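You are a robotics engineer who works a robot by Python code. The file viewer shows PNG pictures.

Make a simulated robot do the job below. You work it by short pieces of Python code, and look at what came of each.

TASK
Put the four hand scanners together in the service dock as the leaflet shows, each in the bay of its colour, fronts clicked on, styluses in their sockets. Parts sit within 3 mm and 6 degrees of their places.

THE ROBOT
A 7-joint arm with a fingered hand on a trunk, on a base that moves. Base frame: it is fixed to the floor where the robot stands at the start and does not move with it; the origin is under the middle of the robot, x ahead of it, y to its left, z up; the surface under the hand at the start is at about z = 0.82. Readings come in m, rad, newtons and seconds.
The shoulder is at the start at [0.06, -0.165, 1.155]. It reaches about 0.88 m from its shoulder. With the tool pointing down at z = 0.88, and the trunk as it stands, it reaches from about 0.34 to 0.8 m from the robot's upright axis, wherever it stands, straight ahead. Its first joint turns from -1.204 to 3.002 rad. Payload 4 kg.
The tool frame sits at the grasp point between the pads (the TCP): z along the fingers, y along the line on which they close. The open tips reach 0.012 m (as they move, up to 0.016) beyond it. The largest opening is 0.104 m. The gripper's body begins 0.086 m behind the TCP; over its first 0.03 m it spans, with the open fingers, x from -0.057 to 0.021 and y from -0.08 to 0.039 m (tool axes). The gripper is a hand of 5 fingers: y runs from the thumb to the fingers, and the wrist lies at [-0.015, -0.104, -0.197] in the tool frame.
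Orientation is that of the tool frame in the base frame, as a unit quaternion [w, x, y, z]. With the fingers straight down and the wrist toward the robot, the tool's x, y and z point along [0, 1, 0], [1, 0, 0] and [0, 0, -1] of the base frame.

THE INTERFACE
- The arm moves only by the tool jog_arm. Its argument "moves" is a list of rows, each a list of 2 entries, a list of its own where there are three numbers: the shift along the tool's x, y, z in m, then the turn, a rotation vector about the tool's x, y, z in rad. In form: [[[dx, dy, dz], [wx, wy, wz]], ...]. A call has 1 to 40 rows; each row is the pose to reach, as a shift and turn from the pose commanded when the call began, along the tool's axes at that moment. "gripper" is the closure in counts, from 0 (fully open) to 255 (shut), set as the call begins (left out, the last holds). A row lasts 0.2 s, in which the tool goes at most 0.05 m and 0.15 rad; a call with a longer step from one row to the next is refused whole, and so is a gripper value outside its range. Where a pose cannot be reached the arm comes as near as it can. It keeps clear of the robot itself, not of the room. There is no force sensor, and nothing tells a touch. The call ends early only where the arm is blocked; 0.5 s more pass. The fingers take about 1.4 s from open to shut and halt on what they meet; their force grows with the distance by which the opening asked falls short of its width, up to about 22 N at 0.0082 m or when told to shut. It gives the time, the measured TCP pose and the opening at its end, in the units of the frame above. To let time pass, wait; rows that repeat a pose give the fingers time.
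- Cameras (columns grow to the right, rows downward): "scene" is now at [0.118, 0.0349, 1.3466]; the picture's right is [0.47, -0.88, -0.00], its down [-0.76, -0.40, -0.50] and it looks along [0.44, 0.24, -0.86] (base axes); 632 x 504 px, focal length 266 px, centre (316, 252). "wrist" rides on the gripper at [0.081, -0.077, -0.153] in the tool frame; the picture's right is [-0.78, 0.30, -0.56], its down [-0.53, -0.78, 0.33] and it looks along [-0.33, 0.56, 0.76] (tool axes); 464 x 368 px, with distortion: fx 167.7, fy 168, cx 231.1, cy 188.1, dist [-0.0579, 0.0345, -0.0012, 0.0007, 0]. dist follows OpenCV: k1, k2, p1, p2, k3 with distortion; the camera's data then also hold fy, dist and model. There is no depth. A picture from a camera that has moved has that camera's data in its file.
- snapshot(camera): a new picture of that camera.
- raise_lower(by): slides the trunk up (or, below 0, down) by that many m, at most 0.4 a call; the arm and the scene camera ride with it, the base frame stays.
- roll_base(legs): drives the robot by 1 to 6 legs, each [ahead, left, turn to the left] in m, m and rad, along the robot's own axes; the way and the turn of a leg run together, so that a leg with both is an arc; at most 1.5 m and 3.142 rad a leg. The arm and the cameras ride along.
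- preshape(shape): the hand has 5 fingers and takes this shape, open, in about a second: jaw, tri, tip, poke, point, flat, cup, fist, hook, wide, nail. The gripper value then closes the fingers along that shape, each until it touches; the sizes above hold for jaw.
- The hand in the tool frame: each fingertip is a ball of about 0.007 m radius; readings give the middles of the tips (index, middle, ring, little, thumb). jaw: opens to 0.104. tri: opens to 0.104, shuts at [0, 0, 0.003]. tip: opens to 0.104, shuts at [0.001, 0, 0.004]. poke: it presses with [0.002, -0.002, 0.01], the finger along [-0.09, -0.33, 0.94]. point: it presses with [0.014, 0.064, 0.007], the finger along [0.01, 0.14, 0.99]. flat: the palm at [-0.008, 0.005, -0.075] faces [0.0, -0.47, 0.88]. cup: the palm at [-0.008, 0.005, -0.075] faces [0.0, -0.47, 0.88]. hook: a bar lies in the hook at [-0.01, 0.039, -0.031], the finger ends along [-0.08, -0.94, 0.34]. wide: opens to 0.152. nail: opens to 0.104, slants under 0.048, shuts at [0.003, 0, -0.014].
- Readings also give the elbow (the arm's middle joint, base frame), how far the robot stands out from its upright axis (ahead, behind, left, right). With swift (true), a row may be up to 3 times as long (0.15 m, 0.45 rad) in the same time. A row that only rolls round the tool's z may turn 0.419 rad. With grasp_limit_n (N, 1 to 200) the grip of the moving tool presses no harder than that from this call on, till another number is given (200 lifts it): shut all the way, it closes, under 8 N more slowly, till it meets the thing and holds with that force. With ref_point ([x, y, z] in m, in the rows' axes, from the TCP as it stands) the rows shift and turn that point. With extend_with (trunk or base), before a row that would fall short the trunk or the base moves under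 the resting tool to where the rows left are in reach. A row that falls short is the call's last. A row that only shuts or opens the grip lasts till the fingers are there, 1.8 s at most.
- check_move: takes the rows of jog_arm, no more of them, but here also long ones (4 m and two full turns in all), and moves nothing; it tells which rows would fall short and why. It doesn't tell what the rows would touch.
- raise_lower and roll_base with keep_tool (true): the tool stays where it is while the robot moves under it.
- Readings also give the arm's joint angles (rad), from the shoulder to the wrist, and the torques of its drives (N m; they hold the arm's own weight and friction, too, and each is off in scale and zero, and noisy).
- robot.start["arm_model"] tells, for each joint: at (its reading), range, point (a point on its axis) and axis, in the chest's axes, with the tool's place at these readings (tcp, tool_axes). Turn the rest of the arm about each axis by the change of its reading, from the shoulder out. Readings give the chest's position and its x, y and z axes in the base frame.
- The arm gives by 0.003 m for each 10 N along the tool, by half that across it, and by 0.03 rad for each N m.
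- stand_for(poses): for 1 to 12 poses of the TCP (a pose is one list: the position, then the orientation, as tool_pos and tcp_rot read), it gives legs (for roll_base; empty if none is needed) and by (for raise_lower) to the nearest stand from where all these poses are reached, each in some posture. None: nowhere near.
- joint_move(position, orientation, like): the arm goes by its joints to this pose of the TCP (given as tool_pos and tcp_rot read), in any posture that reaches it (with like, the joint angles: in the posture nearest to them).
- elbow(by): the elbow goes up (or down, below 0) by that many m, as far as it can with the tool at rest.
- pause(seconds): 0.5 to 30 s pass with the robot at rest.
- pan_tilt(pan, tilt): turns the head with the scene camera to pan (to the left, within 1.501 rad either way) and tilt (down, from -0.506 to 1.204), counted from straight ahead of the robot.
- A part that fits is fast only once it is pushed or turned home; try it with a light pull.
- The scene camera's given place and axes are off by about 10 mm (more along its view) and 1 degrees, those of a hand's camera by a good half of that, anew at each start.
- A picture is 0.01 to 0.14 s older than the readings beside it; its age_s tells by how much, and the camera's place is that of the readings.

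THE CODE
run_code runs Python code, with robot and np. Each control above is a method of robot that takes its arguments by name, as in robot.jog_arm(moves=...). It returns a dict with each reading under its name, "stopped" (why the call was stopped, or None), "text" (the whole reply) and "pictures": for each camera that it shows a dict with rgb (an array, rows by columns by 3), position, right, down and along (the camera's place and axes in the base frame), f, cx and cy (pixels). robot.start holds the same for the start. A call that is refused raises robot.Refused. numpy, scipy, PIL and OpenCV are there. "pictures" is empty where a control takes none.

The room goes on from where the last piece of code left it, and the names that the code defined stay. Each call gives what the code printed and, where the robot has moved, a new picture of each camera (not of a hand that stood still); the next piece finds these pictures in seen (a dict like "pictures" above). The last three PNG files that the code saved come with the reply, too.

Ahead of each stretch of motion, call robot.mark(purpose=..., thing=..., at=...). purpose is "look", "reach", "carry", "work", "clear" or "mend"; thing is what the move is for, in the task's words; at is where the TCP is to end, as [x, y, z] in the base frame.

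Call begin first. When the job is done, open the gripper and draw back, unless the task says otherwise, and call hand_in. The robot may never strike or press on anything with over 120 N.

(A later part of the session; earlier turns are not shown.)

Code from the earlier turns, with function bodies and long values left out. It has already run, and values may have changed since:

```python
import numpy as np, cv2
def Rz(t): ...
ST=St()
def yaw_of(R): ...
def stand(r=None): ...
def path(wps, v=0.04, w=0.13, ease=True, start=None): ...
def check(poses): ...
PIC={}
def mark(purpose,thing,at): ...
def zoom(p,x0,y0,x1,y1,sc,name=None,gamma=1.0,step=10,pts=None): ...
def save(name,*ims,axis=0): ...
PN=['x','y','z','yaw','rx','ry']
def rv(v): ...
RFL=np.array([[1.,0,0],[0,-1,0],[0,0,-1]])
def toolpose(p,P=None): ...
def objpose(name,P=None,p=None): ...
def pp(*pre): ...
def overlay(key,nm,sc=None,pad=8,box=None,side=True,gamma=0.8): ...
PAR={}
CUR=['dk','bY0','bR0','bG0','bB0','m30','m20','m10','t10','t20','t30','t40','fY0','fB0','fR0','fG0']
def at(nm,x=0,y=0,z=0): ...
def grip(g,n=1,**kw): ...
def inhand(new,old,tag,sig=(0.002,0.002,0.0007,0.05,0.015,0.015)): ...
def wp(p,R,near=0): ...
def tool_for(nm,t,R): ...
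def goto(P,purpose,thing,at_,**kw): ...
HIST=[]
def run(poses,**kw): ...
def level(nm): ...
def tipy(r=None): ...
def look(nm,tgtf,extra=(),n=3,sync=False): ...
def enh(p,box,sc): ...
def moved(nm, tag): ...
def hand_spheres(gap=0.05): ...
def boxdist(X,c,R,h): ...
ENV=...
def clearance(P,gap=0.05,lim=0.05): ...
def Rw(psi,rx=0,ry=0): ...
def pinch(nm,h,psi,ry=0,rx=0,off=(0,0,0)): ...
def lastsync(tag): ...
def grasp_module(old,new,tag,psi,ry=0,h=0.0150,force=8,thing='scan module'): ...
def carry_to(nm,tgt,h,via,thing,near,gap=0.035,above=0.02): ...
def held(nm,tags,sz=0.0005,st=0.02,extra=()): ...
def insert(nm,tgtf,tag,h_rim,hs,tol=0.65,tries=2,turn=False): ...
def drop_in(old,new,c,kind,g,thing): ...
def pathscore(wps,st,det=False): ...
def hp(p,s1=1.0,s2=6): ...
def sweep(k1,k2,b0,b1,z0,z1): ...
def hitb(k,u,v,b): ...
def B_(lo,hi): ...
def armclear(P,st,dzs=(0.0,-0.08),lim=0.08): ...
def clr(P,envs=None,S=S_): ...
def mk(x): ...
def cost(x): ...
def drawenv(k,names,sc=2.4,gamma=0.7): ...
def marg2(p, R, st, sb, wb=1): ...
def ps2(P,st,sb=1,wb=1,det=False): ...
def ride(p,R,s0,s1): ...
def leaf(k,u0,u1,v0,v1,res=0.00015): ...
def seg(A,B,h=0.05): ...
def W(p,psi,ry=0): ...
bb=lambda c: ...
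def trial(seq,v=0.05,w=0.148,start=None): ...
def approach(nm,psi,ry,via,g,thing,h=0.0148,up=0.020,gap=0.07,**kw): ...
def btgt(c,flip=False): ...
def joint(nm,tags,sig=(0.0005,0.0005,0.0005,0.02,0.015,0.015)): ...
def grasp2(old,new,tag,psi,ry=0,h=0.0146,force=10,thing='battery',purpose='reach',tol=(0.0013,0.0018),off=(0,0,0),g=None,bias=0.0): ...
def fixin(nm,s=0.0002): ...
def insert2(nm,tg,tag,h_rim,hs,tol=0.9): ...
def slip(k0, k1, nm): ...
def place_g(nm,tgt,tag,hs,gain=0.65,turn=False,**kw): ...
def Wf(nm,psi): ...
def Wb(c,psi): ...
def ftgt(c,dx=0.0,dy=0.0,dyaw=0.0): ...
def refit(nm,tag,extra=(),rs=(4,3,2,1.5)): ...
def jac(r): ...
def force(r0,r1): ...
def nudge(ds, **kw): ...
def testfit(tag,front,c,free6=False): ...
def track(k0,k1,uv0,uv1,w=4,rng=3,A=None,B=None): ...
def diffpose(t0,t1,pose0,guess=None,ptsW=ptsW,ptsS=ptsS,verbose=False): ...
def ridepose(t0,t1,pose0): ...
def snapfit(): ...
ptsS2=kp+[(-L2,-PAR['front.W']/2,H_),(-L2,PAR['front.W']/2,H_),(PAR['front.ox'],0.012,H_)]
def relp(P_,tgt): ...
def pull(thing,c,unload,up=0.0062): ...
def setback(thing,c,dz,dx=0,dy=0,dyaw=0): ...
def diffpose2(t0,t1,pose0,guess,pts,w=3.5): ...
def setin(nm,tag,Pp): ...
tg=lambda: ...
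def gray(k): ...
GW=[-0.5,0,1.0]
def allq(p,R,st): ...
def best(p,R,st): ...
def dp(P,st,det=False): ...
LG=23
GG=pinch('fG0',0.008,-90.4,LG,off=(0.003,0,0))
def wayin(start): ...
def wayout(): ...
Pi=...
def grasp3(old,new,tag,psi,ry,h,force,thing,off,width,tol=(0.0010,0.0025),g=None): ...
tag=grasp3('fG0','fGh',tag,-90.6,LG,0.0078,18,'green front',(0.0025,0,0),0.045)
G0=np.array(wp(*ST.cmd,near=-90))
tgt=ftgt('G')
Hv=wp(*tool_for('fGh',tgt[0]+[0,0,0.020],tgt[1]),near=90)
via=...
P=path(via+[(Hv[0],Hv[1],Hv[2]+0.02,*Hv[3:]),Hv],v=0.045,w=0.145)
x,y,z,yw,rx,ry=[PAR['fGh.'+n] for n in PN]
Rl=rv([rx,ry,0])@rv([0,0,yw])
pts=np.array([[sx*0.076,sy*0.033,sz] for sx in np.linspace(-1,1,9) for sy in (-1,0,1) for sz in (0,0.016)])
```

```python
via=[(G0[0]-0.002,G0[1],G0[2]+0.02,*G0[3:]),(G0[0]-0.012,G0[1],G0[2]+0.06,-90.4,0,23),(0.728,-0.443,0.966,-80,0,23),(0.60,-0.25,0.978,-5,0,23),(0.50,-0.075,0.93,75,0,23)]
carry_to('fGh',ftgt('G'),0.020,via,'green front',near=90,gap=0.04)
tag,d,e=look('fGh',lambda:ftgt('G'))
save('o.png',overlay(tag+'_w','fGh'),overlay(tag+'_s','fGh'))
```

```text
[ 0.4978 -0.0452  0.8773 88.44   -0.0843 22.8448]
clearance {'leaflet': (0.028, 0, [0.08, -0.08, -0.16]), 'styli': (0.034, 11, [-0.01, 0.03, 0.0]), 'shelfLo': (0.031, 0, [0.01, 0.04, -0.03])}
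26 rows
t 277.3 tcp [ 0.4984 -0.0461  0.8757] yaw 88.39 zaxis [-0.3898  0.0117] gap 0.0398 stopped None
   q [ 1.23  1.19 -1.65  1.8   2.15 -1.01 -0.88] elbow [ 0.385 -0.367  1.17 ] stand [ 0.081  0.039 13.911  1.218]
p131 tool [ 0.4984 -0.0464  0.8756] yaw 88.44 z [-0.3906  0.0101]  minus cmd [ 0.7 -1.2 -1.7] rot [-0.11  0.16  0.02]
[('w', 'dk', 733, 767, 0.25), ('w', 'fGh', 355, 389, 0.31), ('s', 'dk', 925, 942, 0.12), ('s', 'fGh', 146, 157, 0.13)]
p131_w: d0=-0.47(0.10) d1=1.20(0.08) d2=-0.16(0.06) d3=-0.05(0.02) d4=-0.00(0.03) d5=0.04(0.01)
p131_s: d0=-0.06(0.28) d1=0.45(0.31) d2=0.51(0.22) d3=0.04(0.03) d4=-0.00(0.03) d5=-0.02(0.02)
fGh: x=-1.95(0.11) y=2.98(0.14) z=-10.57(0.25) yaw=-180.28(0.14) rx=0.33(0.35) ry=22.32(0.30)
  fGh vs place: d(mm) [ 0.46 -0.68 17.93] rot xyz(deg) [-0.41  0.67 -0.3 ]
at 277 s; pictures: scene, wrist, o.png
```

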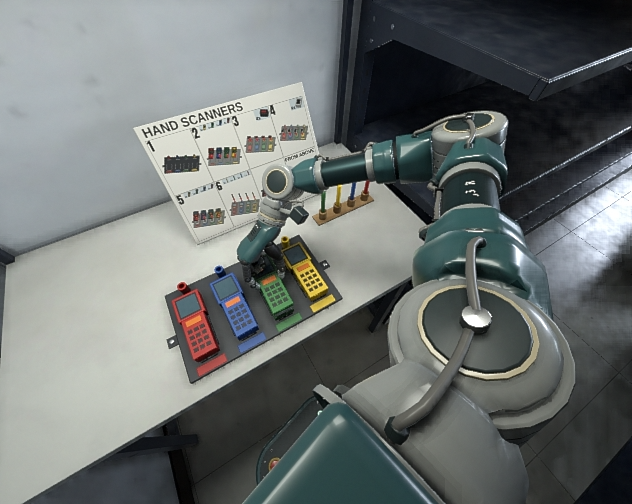

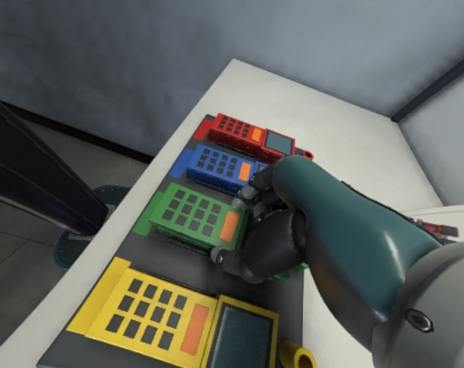

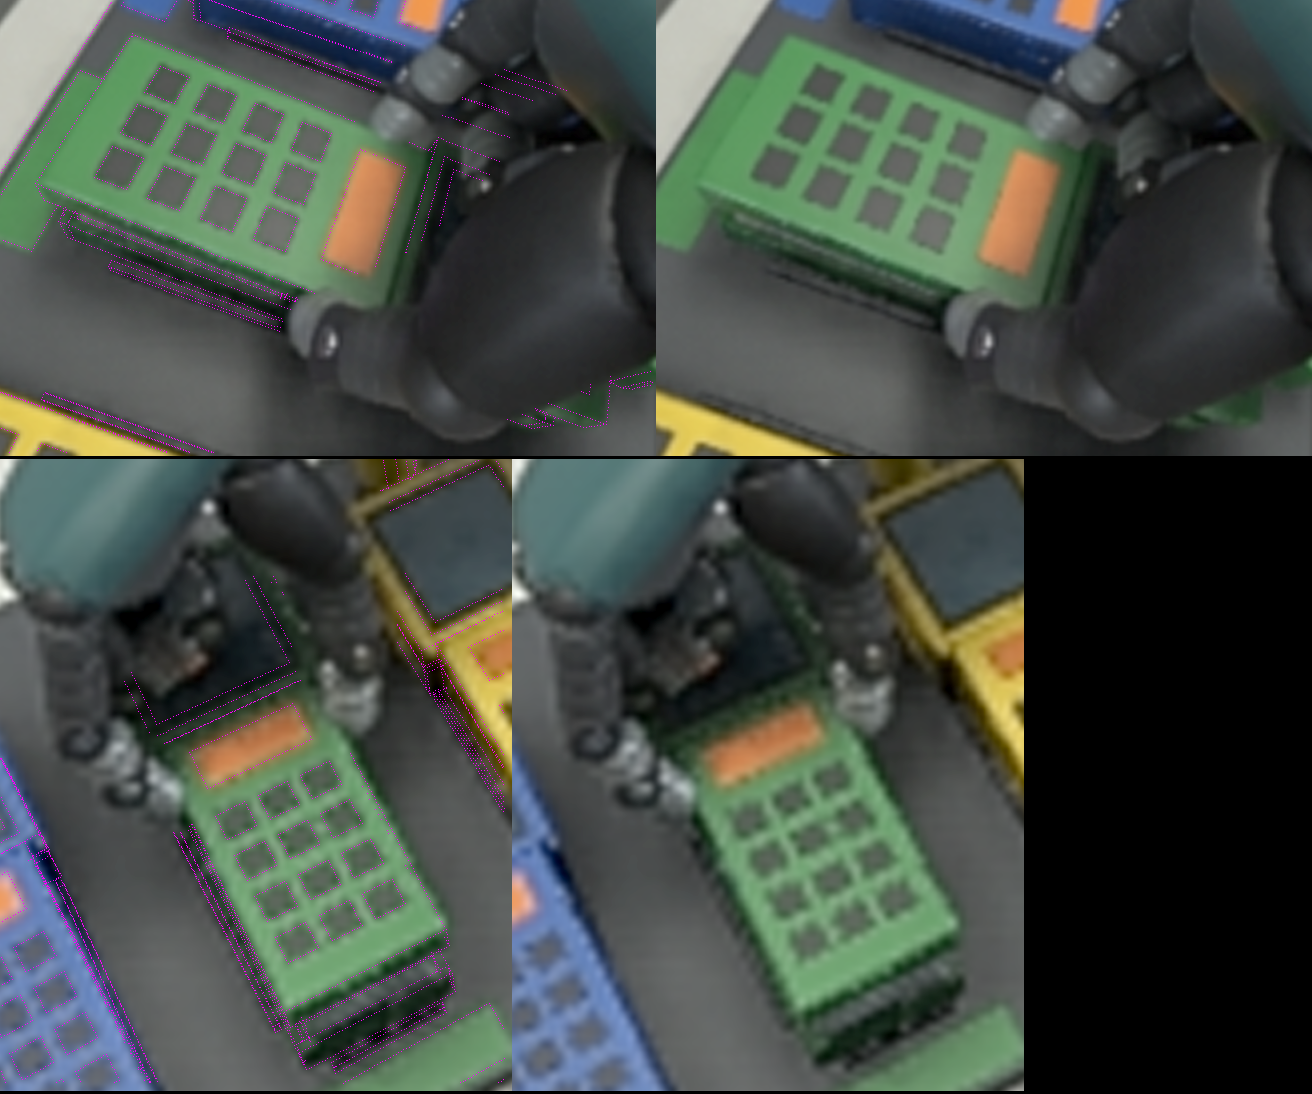

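```python
fixin('fGh')
mark('carry','green front',at('bG',0,0,0.0255))
place_g('fGh',ftgt('G'),tag,[0.0145,0.0118],gain=0.75)
tag,d,e=look('fGh',lambda:ftgt('G'))
save('o.png',overlay(tag+'_w','fGh'),overlay(tag+'_s','fGh'))
```

```text
t 278.2 tcp [ 0.4978 -0.0447  0.8703] yaw 88.52 zaxis [-0.3901  0.0112] gap 0.0411 stopped None
   q [ 1.22  1.19 -1.65  1.8   2.15 -1.   -0.89] elbow [ 0.382 -0.368  1.168] stand [ 0.081  0.039 13.911  1.218]
p132 tool [ 0.497  -0.0455  0.8705] yaw 88.48 z [-0.3918  0.0085]  minus cmd [-0.7 -0.4  1.4] rot [-0.03  0.08  0.01]
[('w', 'dk', 725, 775, 0.2), ('w', 'fGh', 358, 391, 0.33), ('s', 'dk', 908, 932, 0.12), ('s', 'fGh', 152, 166, 0.15)]
p132_w: d0=-0.28(0.09) d1=0.59(0.08) d2=-0.63(0.06) d3=-0.02(0.02) d4=-0.02(0.02) d5=0.00(0.01)
p132_s: d0=0.01(0.28) d1=0.46(0.31) d2=0.41(0.22) d3=0.04(0.03) d4=-0.00(0.03) d5=-0.02(0.02)
fGh: x=-1.51(0.09) y=2.74(0.11) z=-10.58(0.16) yaw=-180.57(0.11) rx=0.66(0.30) ry=21.80(0.23)
  fGh vs place: d(mm) [-2.03 -0.64 12.99] rot xyz(deg) [-0.78  1.25 -0.52]
at 278 s; pictures: scene, wrist, o.png
```

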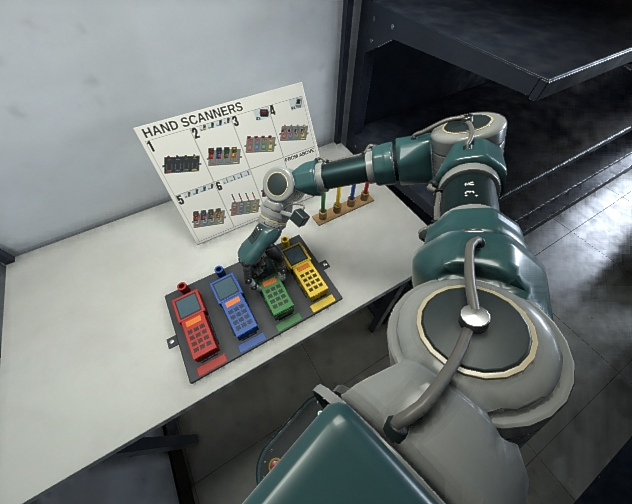

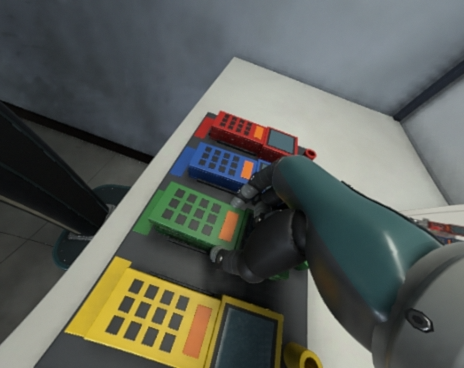

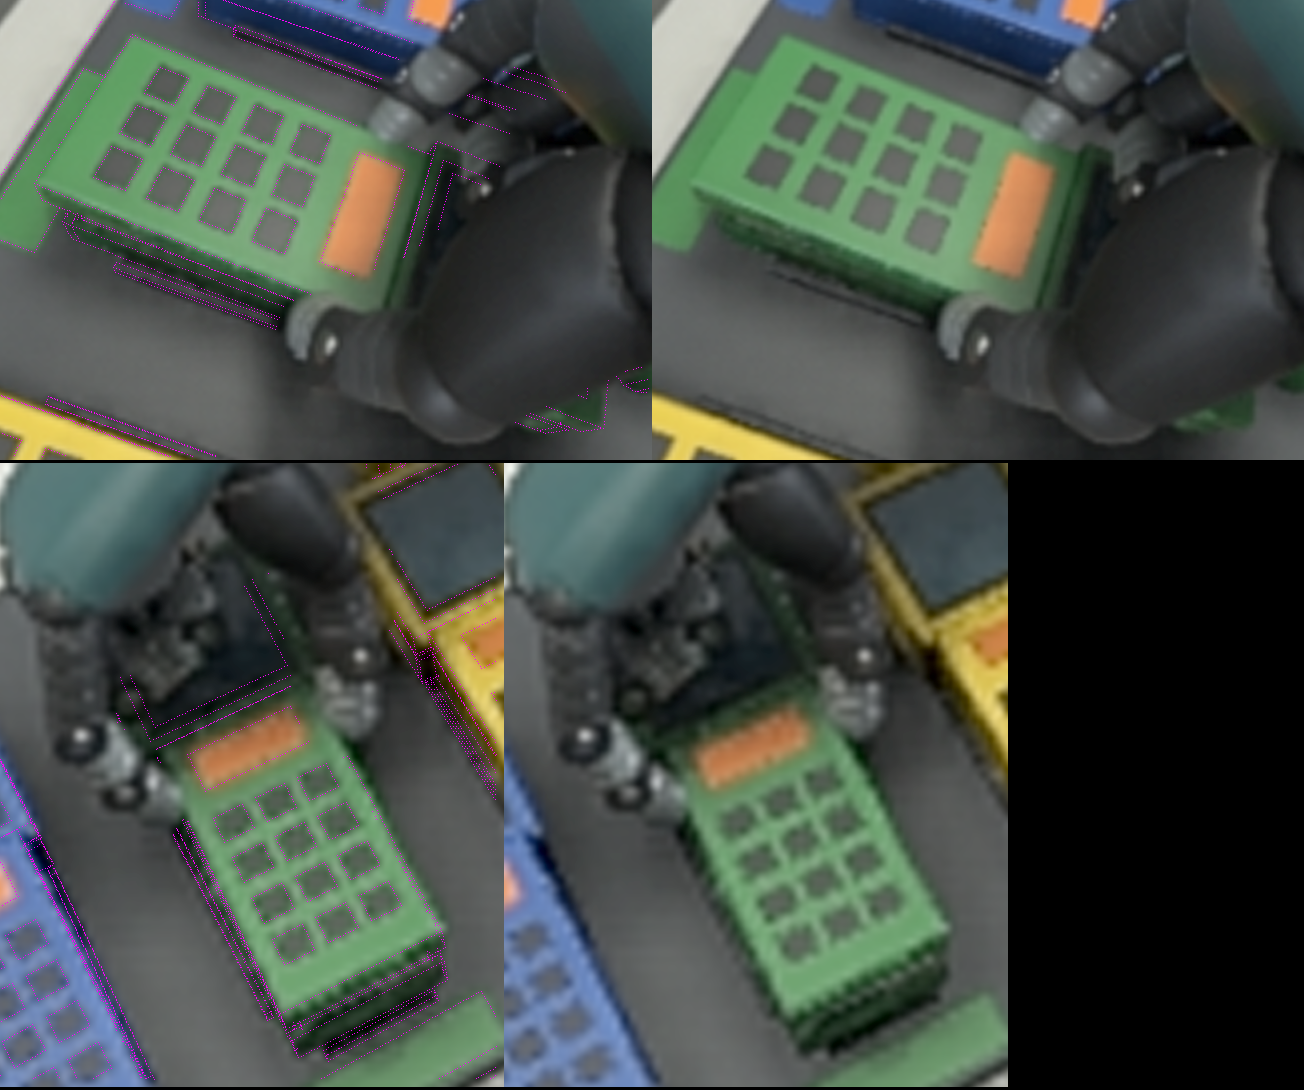

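```python
place_g('fGh',ftgt('G'),tag,[0.0115],gain=0.85,turn=True)
tag,d,e=look('fGh',lambda:ftgt('G'))
print(ST.r['fingertips'])
save('o.png',overlay(tag+'_w','fGh'),overlay(tag+'_s','fGh'))
```

```text
t 278.9 tcp [ 0.4982 -0.0449  0.8699] yaw 89.11 zaxis [-0.3923  0.0077] gap 0.0401 stopped None
   q [ 1.22  1.18 -1.65  1.79  2.15 -1.01 -0.9 ] elbow [ 0.385 -0.368  1.164] stand [ 0.081  0.04  13.911  1.218]
p133 tool [ 0.4983 -0.0445  0.8691] yaw 88.92 z [-0.3915  0.008 ]  minus cmd [0.7 0.7 0.4] rot [ 0.18 -0.01 -0.09]
[('w', 'dk', 685, 776, 0.22), ('w', 'fGh', 355, 387, 0.35), ('s', 'dk', 940, 952, 0.12), ('s', 'fGh', 155, 165, 0.1)]
p133_w: d0=-0.75(0.09) d1=0.19(0.08) d2=1.10(0.06) d3=-0.06(0.02) d4=0.04(0.02) d5=0.07(0.01)
p133_s: d0=-0.01(0.28) d1=0.38(0.31) d2=0.41(0.22) d3=0.04(0.03) d4=-0.00(0.03) d5=-0.02(0.02)
fGh: x=-1.33(0.09) y=2.99(0.11) z=-10.68(0.16) yaw=-180.36(0.12) rx=0.47(0.30) ry=22.01(0.23)
  fGh vs place: d(mm) [-0.46  1.04 12.12] rot xyz(deg) [-0.48  1.08  0.17]
[[-0.0001, 0.0265, 0.0036], [-0.0087, -0.0022, -0.059], [-0.0244, -0.0047, -0.0648], [-0.0367, -0.0056, -0.0709], [0.0009, -0.0319, 0.0025]]
at 279 s; pictures: scene, wrist, o.png
```

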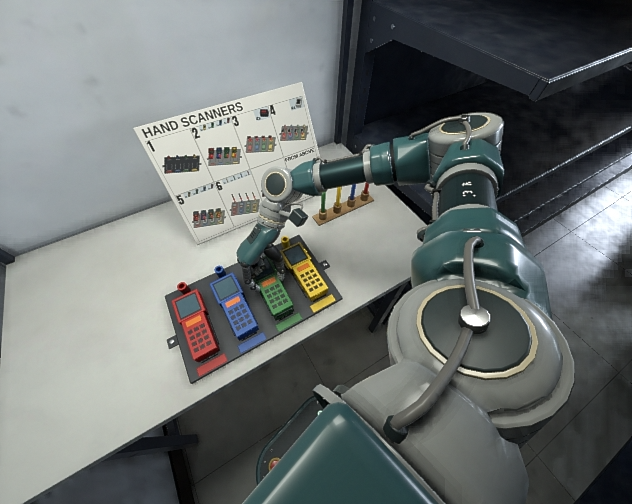

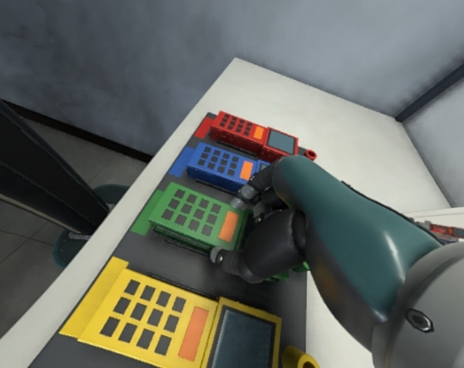

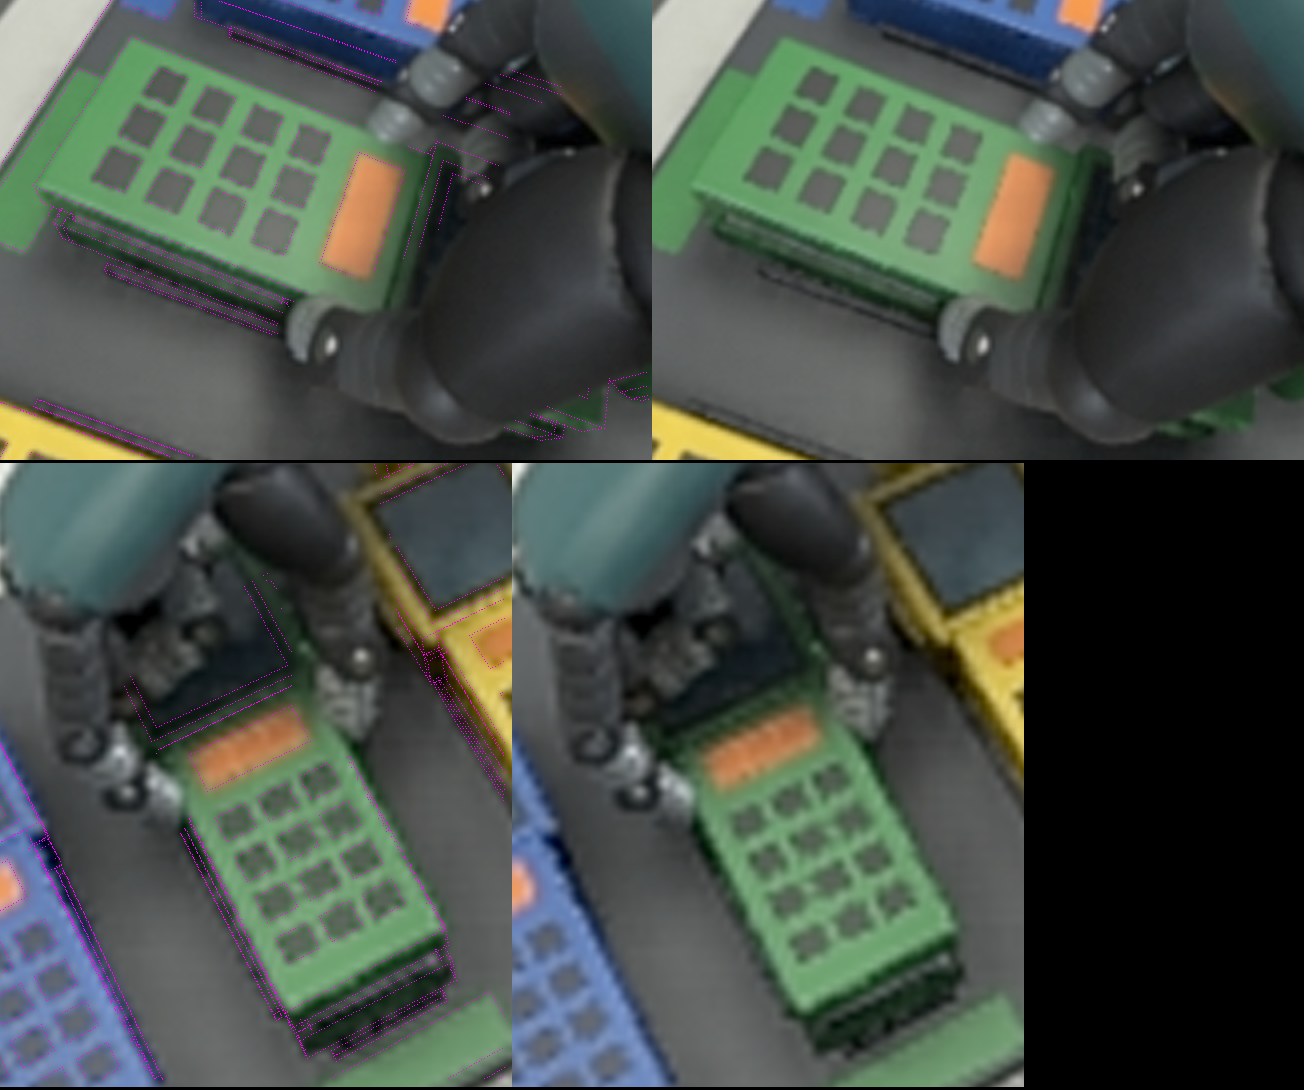

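```python
t_,R_=ftgt('G'); 
place_g('fGh',(t_+[0.0004,-0.0001,0],R_),tag,[0.0105,0.0075,0.0044],gain=0.75)
tag,d,e=look('fGh',lambda:ftgt('G'))
print(ST.r['fingertips'])
F=force(HIST[-2]['r'],ST.r)
save('o.png',overlay(tag+'_w','fGh'),overlay(tag+'_s','fGh'))
```

```text
t 279.8 tcp [ 0.4986 -0.0461  0.8611] yaw 89.00 zaxis [-0.3924  0.0081] gap 0.0401 stopped None
   q [ 1.2   1.18 -1.65  1.78  2.15 -1.   -0.92] elbow [ 0.383 -0.368  1.161] stand [ 0.081  0.04  13.911  1.218]
p134 tool [ 0.4986 -0.0458  0.8613] yaw 88.90 z [-0.3922  0.0082]  minus cmd [ 0.2 -1.1 -0.2] rot [ 0.06  0.   -0.09]
[('w', 'dk', 764, 811, 0.23), ('w', 'fGh', 351, 382, 0.39), ('s', 'dk', 924, 941, 0.12), ('s', 'fGh', 138, 150, 0.13)]
p134_w: d0=-0.56(0.08) d1=0.20(0.07) d2=-0.23(0.06) d3=-0.06(0.02) d4=0.00(0.02) d5=0.06(0.01)
p134_s: d0=-0.01(0.28) d1=0.33(0.31) d2=0.47(0.22) d3=0.04(0.03) d4=-0.00(0.03) d5=-0.02(0.02)
fGh: x=-1.56(0.09) y=3.10(0.11) z=-10.66(0.16) yaw=-180.40(0.13) rx=0.75(0.31) ry=21.68(0.23)
  fGh vs place: d(mm) [ 0.13 -0.6   4.11] rot xyz(deg) [-0.76  1.42  0.15]
[[-0.0002, 0.0257, 0.0035], [-0.0087, -0.0022, -0.059], [-0.0244, -0.0047, -0.0648], [-0.0367, -0.0056, -0.0709], [0.0, -0.0315, 0.0029]]
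force on the part (N) [-0.  -1.   0.3] torque [-0.02 -0.   -0.02]  z-levers [ 0.33  0.01  0.29  0.12  0.13 -0.02  0.02] dtau [ 0.15  0.74 -0.03  0.3  -0.17 -0.1   0.05]
at 280 s; pictures: scene, wrist, o.png
```

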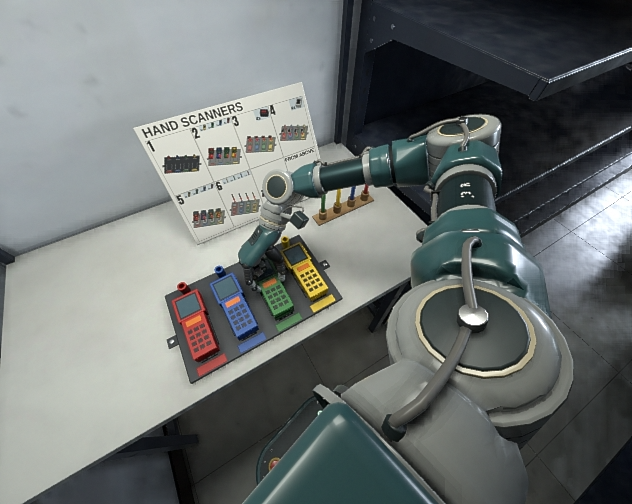

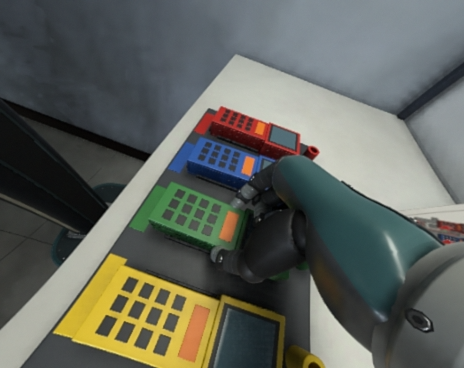

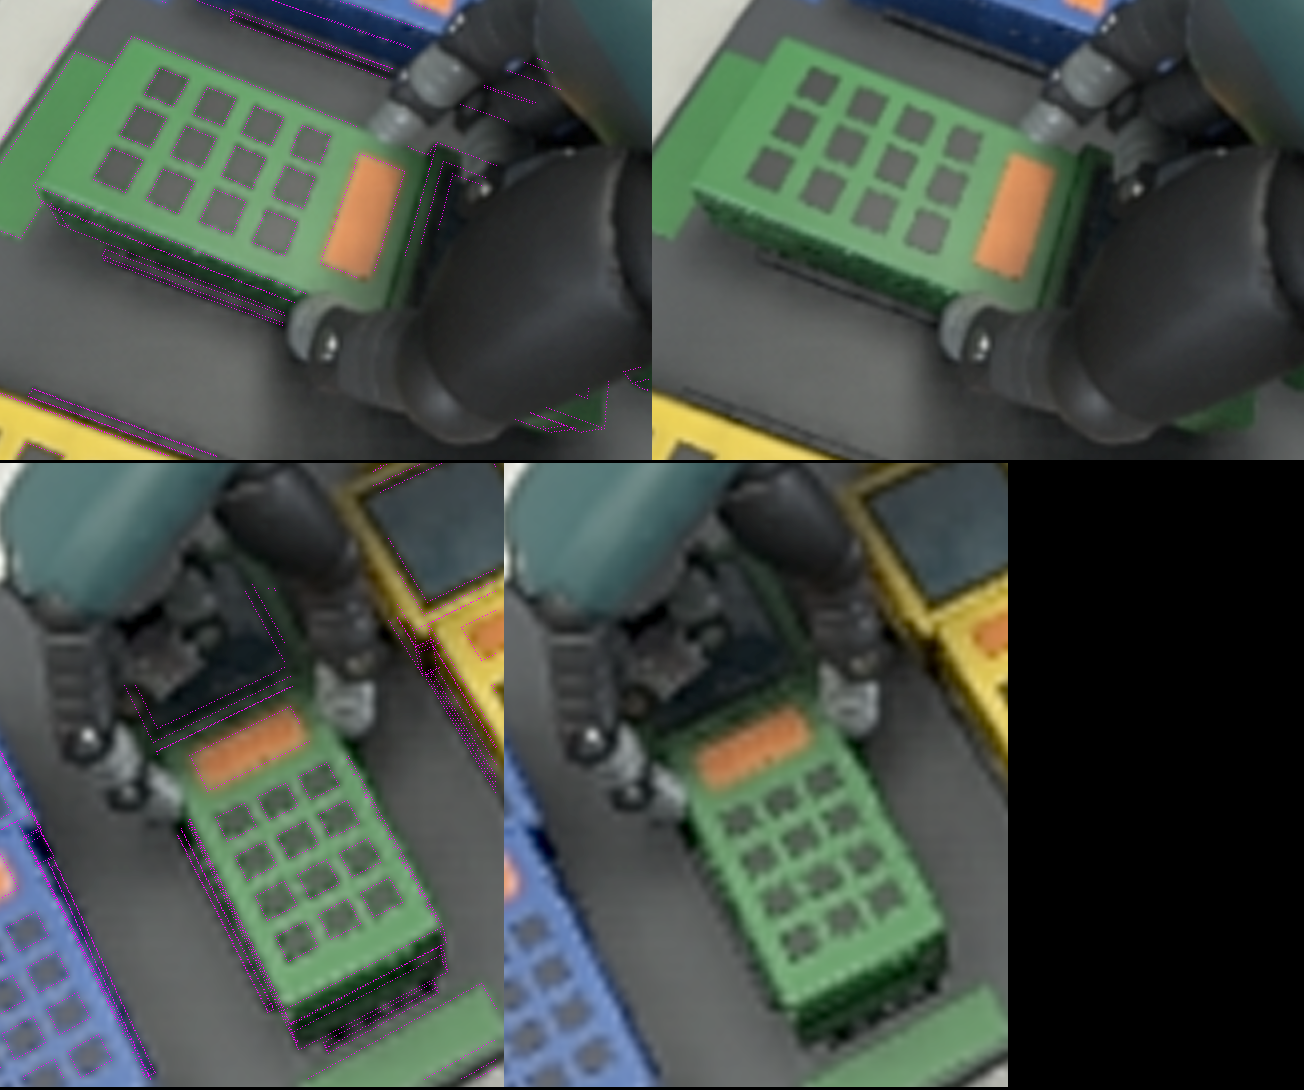

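```python
GW[:]=[0,1,0] if isinstance(GW,list) else np.array([0,1,0])
t_pre=tag; pose_pre=objpose('fGh',PAR,PIC[tag+'_w']); r_pre=ST.r
mark('work','green front (press home)',at('bG',0,0,0.0255))
place_g('fGh',ftgt('G'),tag,[0.003,0.001,-0.0015,-0.004,-0.0065],gain=0.4)
tag=snapfit()
F=force(r_pre,ST.r)
t_,R_=ftgt('G')
Pn=diffpose(t_pre,tag,pose_pre,(t_+[0,0,0.0018],R_),ptsS=ptsS2); relp(Pn,ftgt('G'))
save('o.png',zoom(PIC[t_pre+'_w'],135,165,305,285,4,gamma=0.7),zoom(PIC[tag+'_w'],135,165,305,285,4,gamma=0.7),axis=1)
```

```text
t 281.1 tcp [ 0.4994 -0.0439  0.8568] yaw 89.19 zaxis [-0.3879  0.0103] gap 0.0396 stopped None
   q [ 1.19  1.17 -1.65  1.76  2.15 -1.   -0.93] elbow [ 0.387 -0.365  1.159] stand [ 0.08   0.039 13.903  1.218]
p135 tool [ 0.4995 -0.0443  0.8571] yaw 89.24 z [-0.3876  0.0084]  minus cmd [1.4 0.9 6.4] rot [ 0.22 -0.3   0.27]
[('w', 'dk', 750, 829, 0.41), ('s', 'dk', 937, 948, 0.13)]
p135_w: d0=-1.50(0.06) d1=-0.01(0.05) d2=-0.63(0.06) d3=-0.01(0.01) d4=0.06(0.02) d5=-0.04(0.01)
p135_s: d0=0.11(0.28) d1=0.50(0.31) d2=0.23(0.22) d3=0.03(0.03) d4=-0.01(0.03) d5=-0.02(0.02)
force on the part (N) [  2.4   0.6 -15.3] torque [-0.    0.02 -0.04]  z-levers [ 0.33  0.01  0.29  0.12  0.13 -0.02  0.02] dtau [-4.59  0.27 -3.53 -2.55 -2.    0.85 -0.33]
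p135 n 32 rms 2.09 shift [ 0.16  0.31 -2.27] ± [0.05 0.11 0.17] rot [ 0.76 -2.35  0.21] ± [0.45 0.22 0.09]
  vs place d [ 0.28 -0.28  1.85] rot [ 0.06 -0.91  0.36]
at 281 s; pictures: scene, wrist, o.png
```

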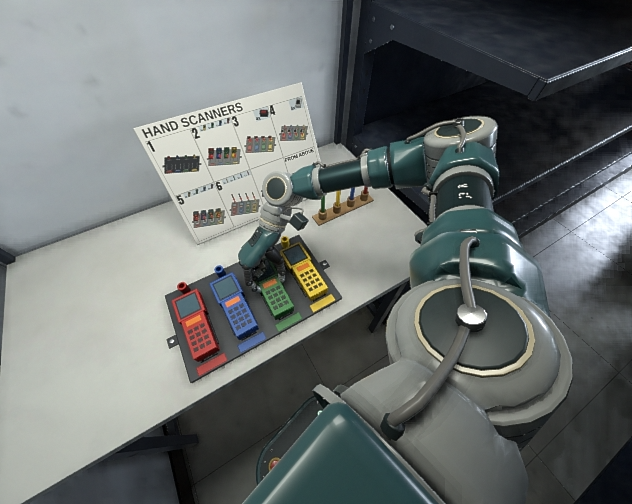

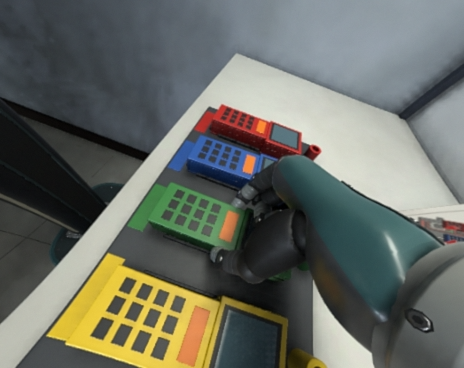

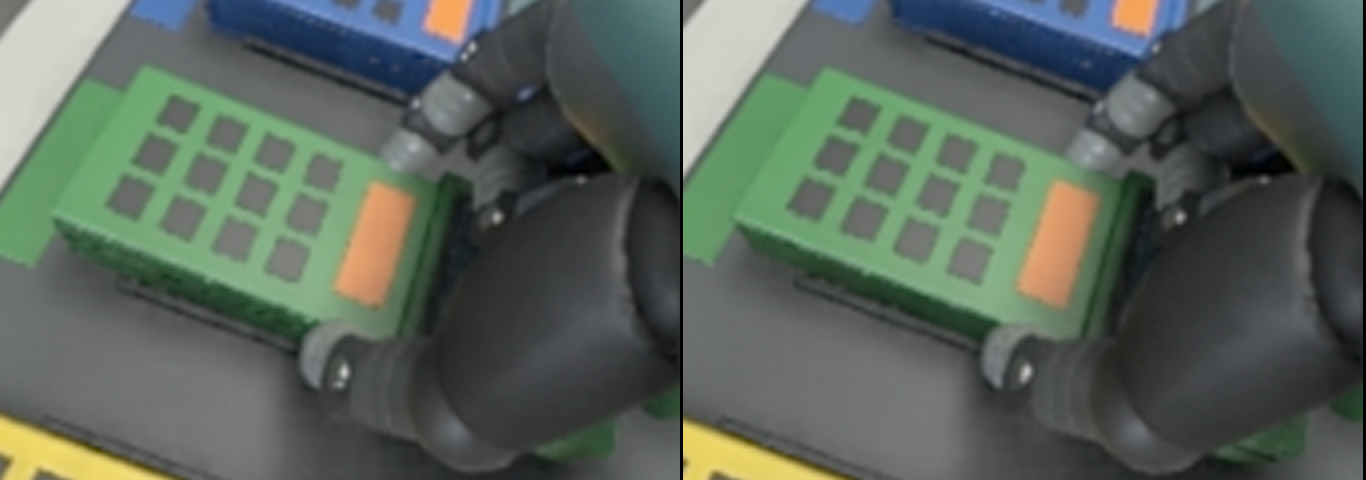

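```python
t_press=tag; pose_press=Pn
tag=pull('green front','G',0.0068,0.0055)
F=force(r_pre,ST.r)
Pn2=diffpose(t_press,tag,pose_press,(pose_press[0]+[0,0,0.0035],pose_press[1]),ptsS=ptsS2); relp(Pn2,ftgt('G'))
save('o.png',np.concatenate([zoom(PIC[k+'_w'],135,165,305,285,4,gamma=0.6) for k in (t_press,tag)],1),np.concatenate([zoom(PIC[k+'_s'],245,265,313,335,10,gamma=0.6) for k in (t_press,tag)],1))
```

```text
t 281.9 tcp [ 0.4983 -0.0454  0.8591] yaw 89.22 zaxis [-0.3866  0.0061] gap 0.039 stopped None
   q [ 1.19  1.18 -1.65  1.77  2.14 -1.   -0.92] elbow [ 0.384 -0.371  1.162] stand [ 0.082  0.04  13.927  1.219]
t 282.8 tcp [ 0.4981 -0.0464  0.8616] yaw 88.98 zaxis [-0.3846  0.0083] gap 0.0404 stopped None
   q [ 1.2   1.18 -1.64  1.78  2.14 -1.   -0.92] elbow [ 0.381 -0.369  1.163] stand [ 0.082  0.04  13.911  1.219]
p136 tool [ 0.498  -0.0466  0.8615] yaw 88.98 z [-0.3875  0.0073]  minus cmd [-0.  -1.5 -1.6] rot [ 0.03 -0.3   0.02]
[('w', 'dk', 779, 811, 0.27), ('s', 'dk', 902, 917, 0.13)]
p136_w: d0=-0.35(0.07) d1=0.40(0.06) d2=0.15(0.06) d3=0.03(0.02) d4=-0.01(0.02) d5=0.01(0.01)
p136_s: d0=0.14(0.28) d1=0.49(0.31) d2=0.22(0.22) d3=0.03(0.03) d4=-0.00(0.03) d5=-0.01(0.02)
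force on the part (N) [-0.  -1.5  2.3] torque [0.02 0.   0.03]  z-levers [ 0.32  0.01  0.29  0.12  0.13 -0.02  0.02] dtau [ 0.58  0.34  0.34 -0.57  0.14 -0.27 -0.04]
p136 n 32 rms 2.48 shift [-0.02 -0.68  2.05] ± [0.07 0.14 0.28] rot [ 1.04 -0.85  1.17] ± [0.45 0.35 0.13]
  vs place d [ 0.28 -0.97  3.89] rot [ 1.12 -1.74  1.52]
at 283 s; pictures: scene, wrist, o.png
```

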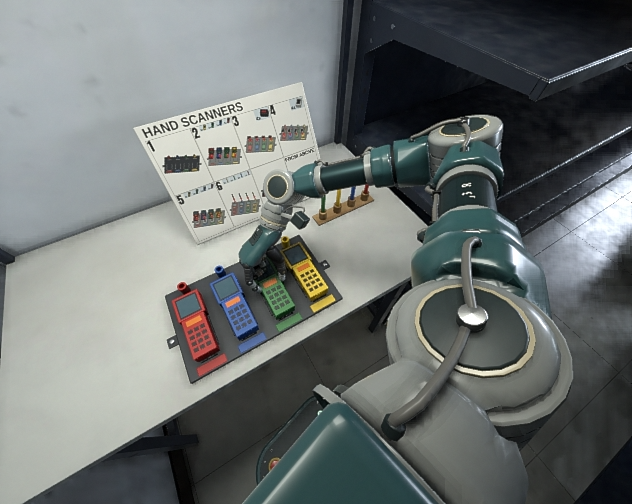

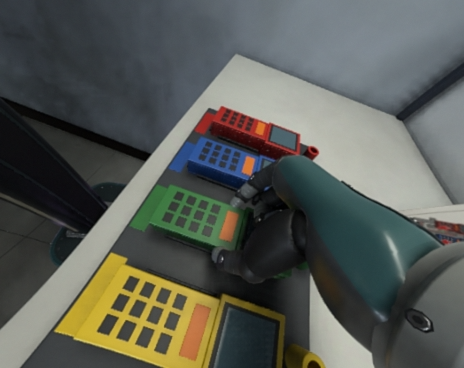

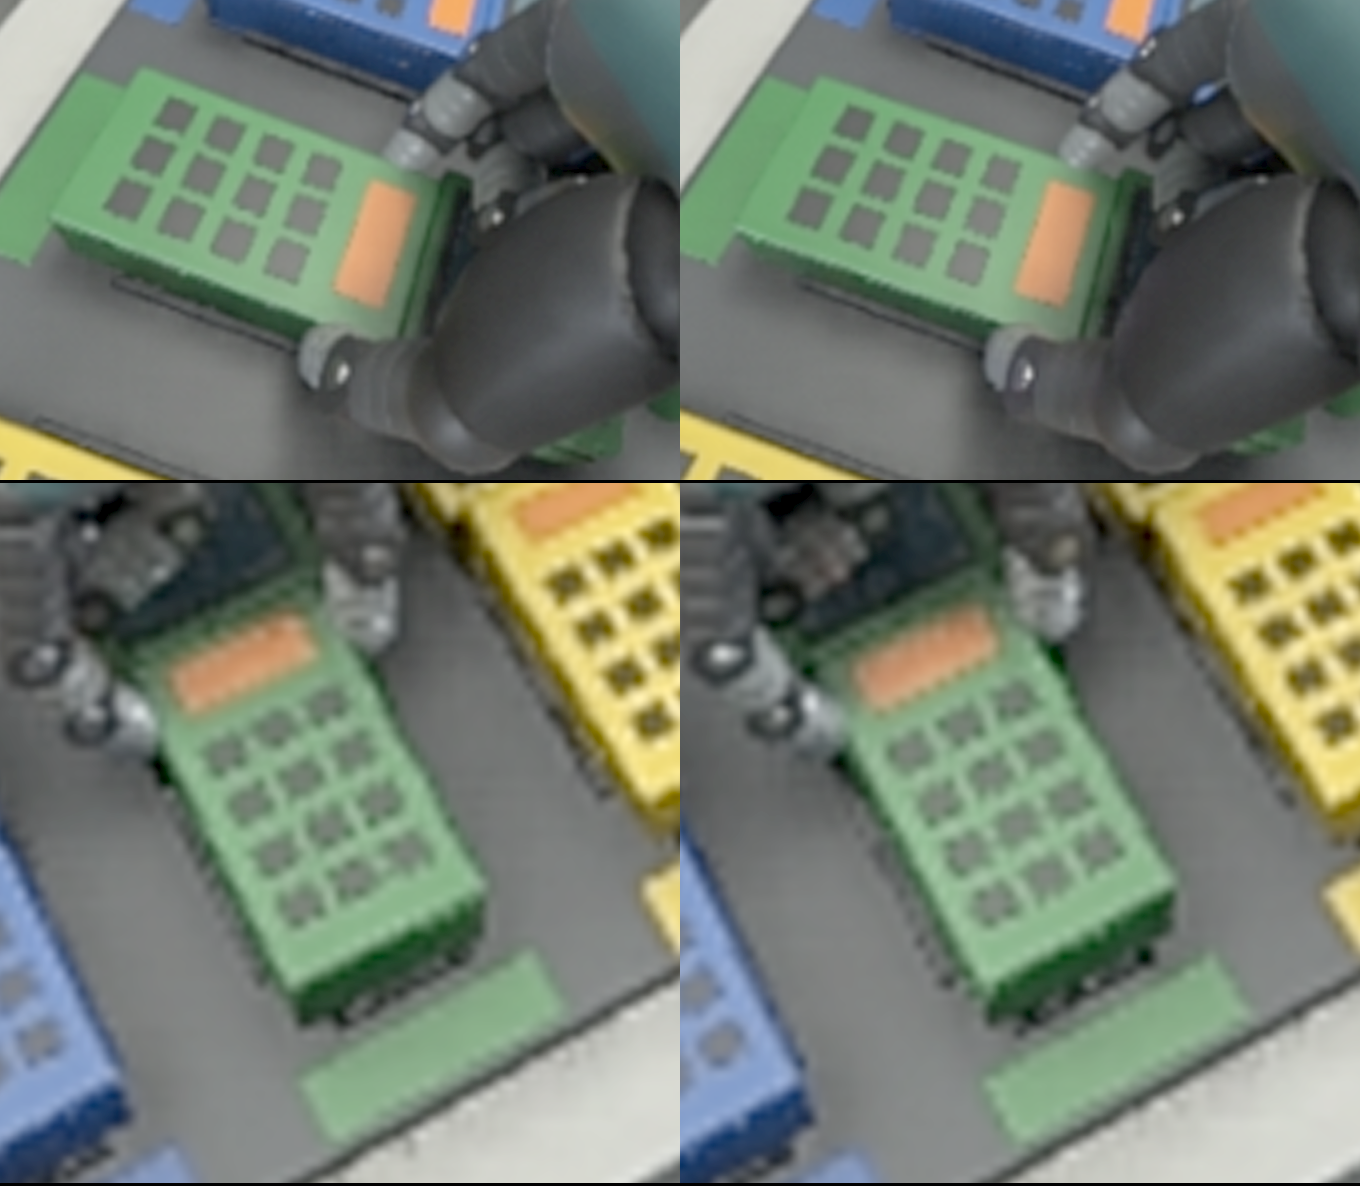

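```python
nudge([(0,0,0.0026)])
t_p1=tag; tag=snapfit()
F=force(r_pre,ST.r)
Pn3=diffpose(t_press,tag,pose_press,(Pn2[0]+[0,0,0.0025],Pn2[1]),ptsS=ptsS2); relp(Pn3,ftgt('G'))
save('o.png',np.concatenate([zoom(PIC[k+'_w'],135,165,305,285,4,gamma=0.6) for k in (t_pre,tag)],1),np.concatenate([zoom(PIC[k+'_s'],245,265,313,335,10,gamma=0.6) for k in (t_pre,tag)],1))
```

```text
t 283.5 tcp [ 0.4985 -0.047   0.8646] yaw 88.98 zaxis [-0.3846  0.0083] gap 0.0414 stopped None
   q [ 1.2   1.18 -1.64  1.78  2.14 -1.   -0.91] elbow [ 0.384 -0.367  1.164] stand [ 0.082  0.038 13.906  1.219]
p137 tool [ 0.4975 -0.0468  0.8646] yaw 88.98 z [-0.3872  0.0078]  minus cmd [-0.5 -1.6 -1. ] rot [ 0.07 -0.32  0.01]
[('w', 'dk', 770, 801, 0.26), ('s', 'dk', 904, 916, 0.12)]
p137_w: d0=1.11(0.07) d1=0.30(0.06) d2=-0.99(0.06) d3=-0.02(0.02) d4=-0.01(0.02) d5=0.06(0.01)
p137_s: d0=0.05(0.28) d1=0.58(0.31) d2=0.40(0.22) d3=0.03(0.03) d4=-0.00(0.03) d5=-0.01(0.02)
force on the part (N) [ 0.3 -0.8  2.1] torque [ 0.01  0.   -0.01]  z-levers [ 0.32  0.01  0.29  0.12  0.13 -0.02  0.02] dtau [ 0.94  0.73  0.27  0.03  0.15 -0.06  0.03]
p137 n 32 rms 2.92 shift [ 0.33 -0.66  4.22] ± [0.07 0.15 0.32] rot [ 0.75 -2.59  1.1 ] ± [0.55 0.39 0.13]
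  vs place d [ 0.62 -0.94  6.07] rot [ 0.87 -3.49  1.46]
at 283 s; pictures: scene, wrist, o.png
```

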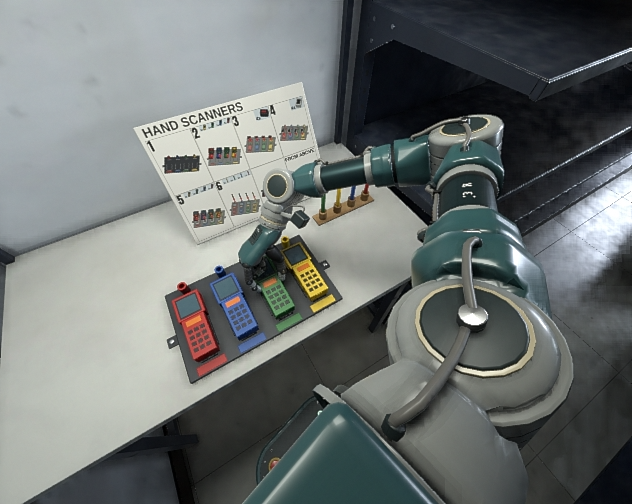

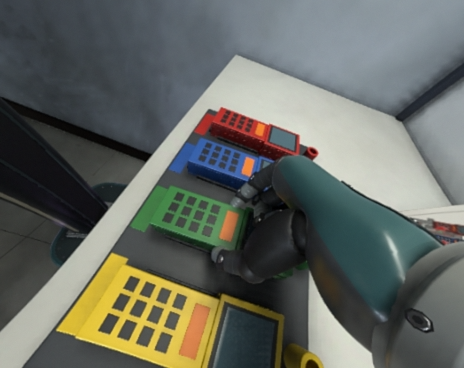

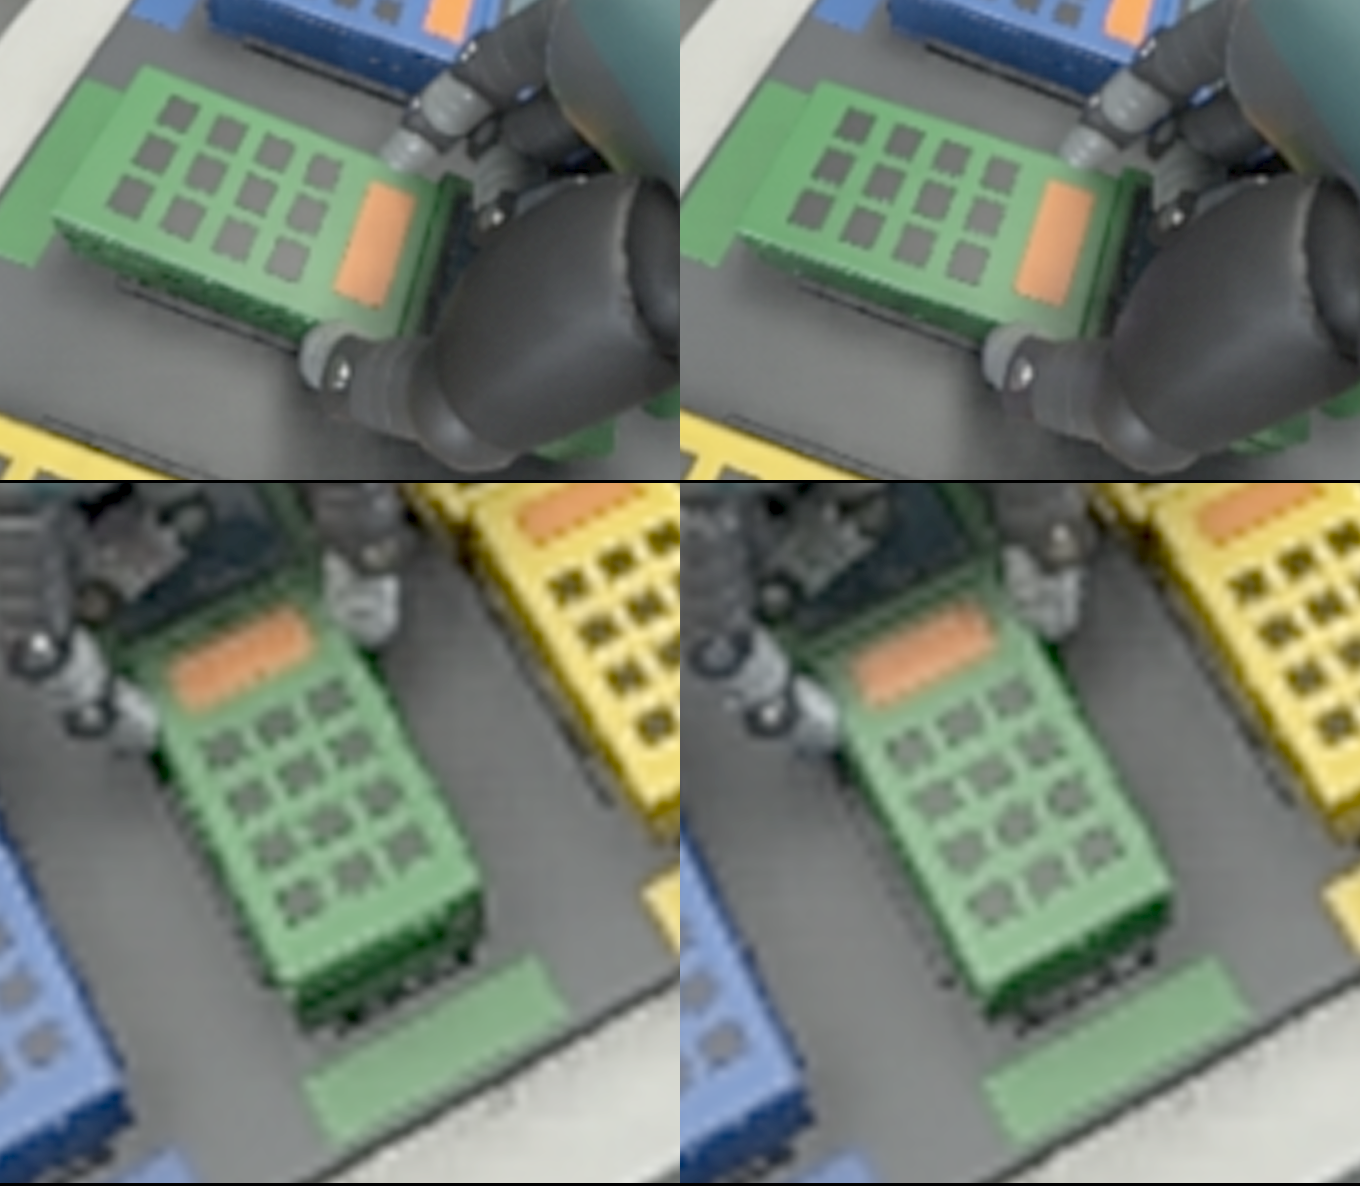

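```python
t_p2=tag
tag=setback('green front','G',0.0062,dx=-0.0003,dy=0.0008,dyaw=0)
F=force(r_pre,ST.r)
Pn4=diffpose(t_press,tag,pose_press,(pose_press[0]+[0,0,0.0002],Rz(np.radians(1.0))@pose_press[1]),ptsS=ptsS2); relp(Pn4,ftgt('G'))
save('o.png',np.concatenate([zoom(PIC[k+'_w'],135,165,305,285,4,gamma=0.6) for k in (t_press,tag)],1),np.concatenate([zoom(PIC[k+'_s'],245,265,313,335,10,gamma=0.6) for k in (t_press,tag)],1))
```

```text
t 284.1 tcp [ 0.4992 -0.0443  0.8586] yaw 89.08 zaxis [-0.3863  0.0084] gap 0.0418 stopped None
   q [ 1.19  1.17 -1.64  1.77  2.14 -1.   -0.92] elbow [ 0.386 -0.368  1.16 ] stand [ 0.081  0.038 13.903  1.219]
p138 tool [ 0.499  -0.0452  0.8579] yaw 89.04 z [-0.3864  0.0056]  minus cmd [ 1.3 -0.9 -1.5] rot [-0.04 -0.37  0.07]
[('w', 'dk', 759, 821, 0.27), ('s', 'dk', 919, 933, 0.12)]
p138_w: d0=-1.33(0.06) d1=0.75(0.05) d2=0.63(0.05) d3=0.11(0.01) d4=-0.03(0.02) d5=0.03(0.01)
p138_s: d0=0.20(0.28) d1=0.57(0.31) d2=0.24(0.22) d3=0.03(0.03) d4=-0.00(0.03) d5=-0.02(0.02)
force on the part (N) [ 0.7 -0.3 -0.2] torque [0.01 0.01 0.02]  z-levers [ 0.33  0.01  0.29  0.12  0.13 -0.02  0.02] dtau [ 0.23 -0.31  0.06 -0.78 -0.09  0.05 -0.06]
p138 n 32 rms 2.01 shift [-0.42 -0.17  0.22] ± [0.06 0.13 0.21] rot [-0.2  -0.25  0.88] ± [0.45 0.26 0.13]
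  vs place d [-0.13 -0.47  2.07] rot [-0.14 -1.17  1.25]
at 284 s; pictures: scene, wrist, o.png
```

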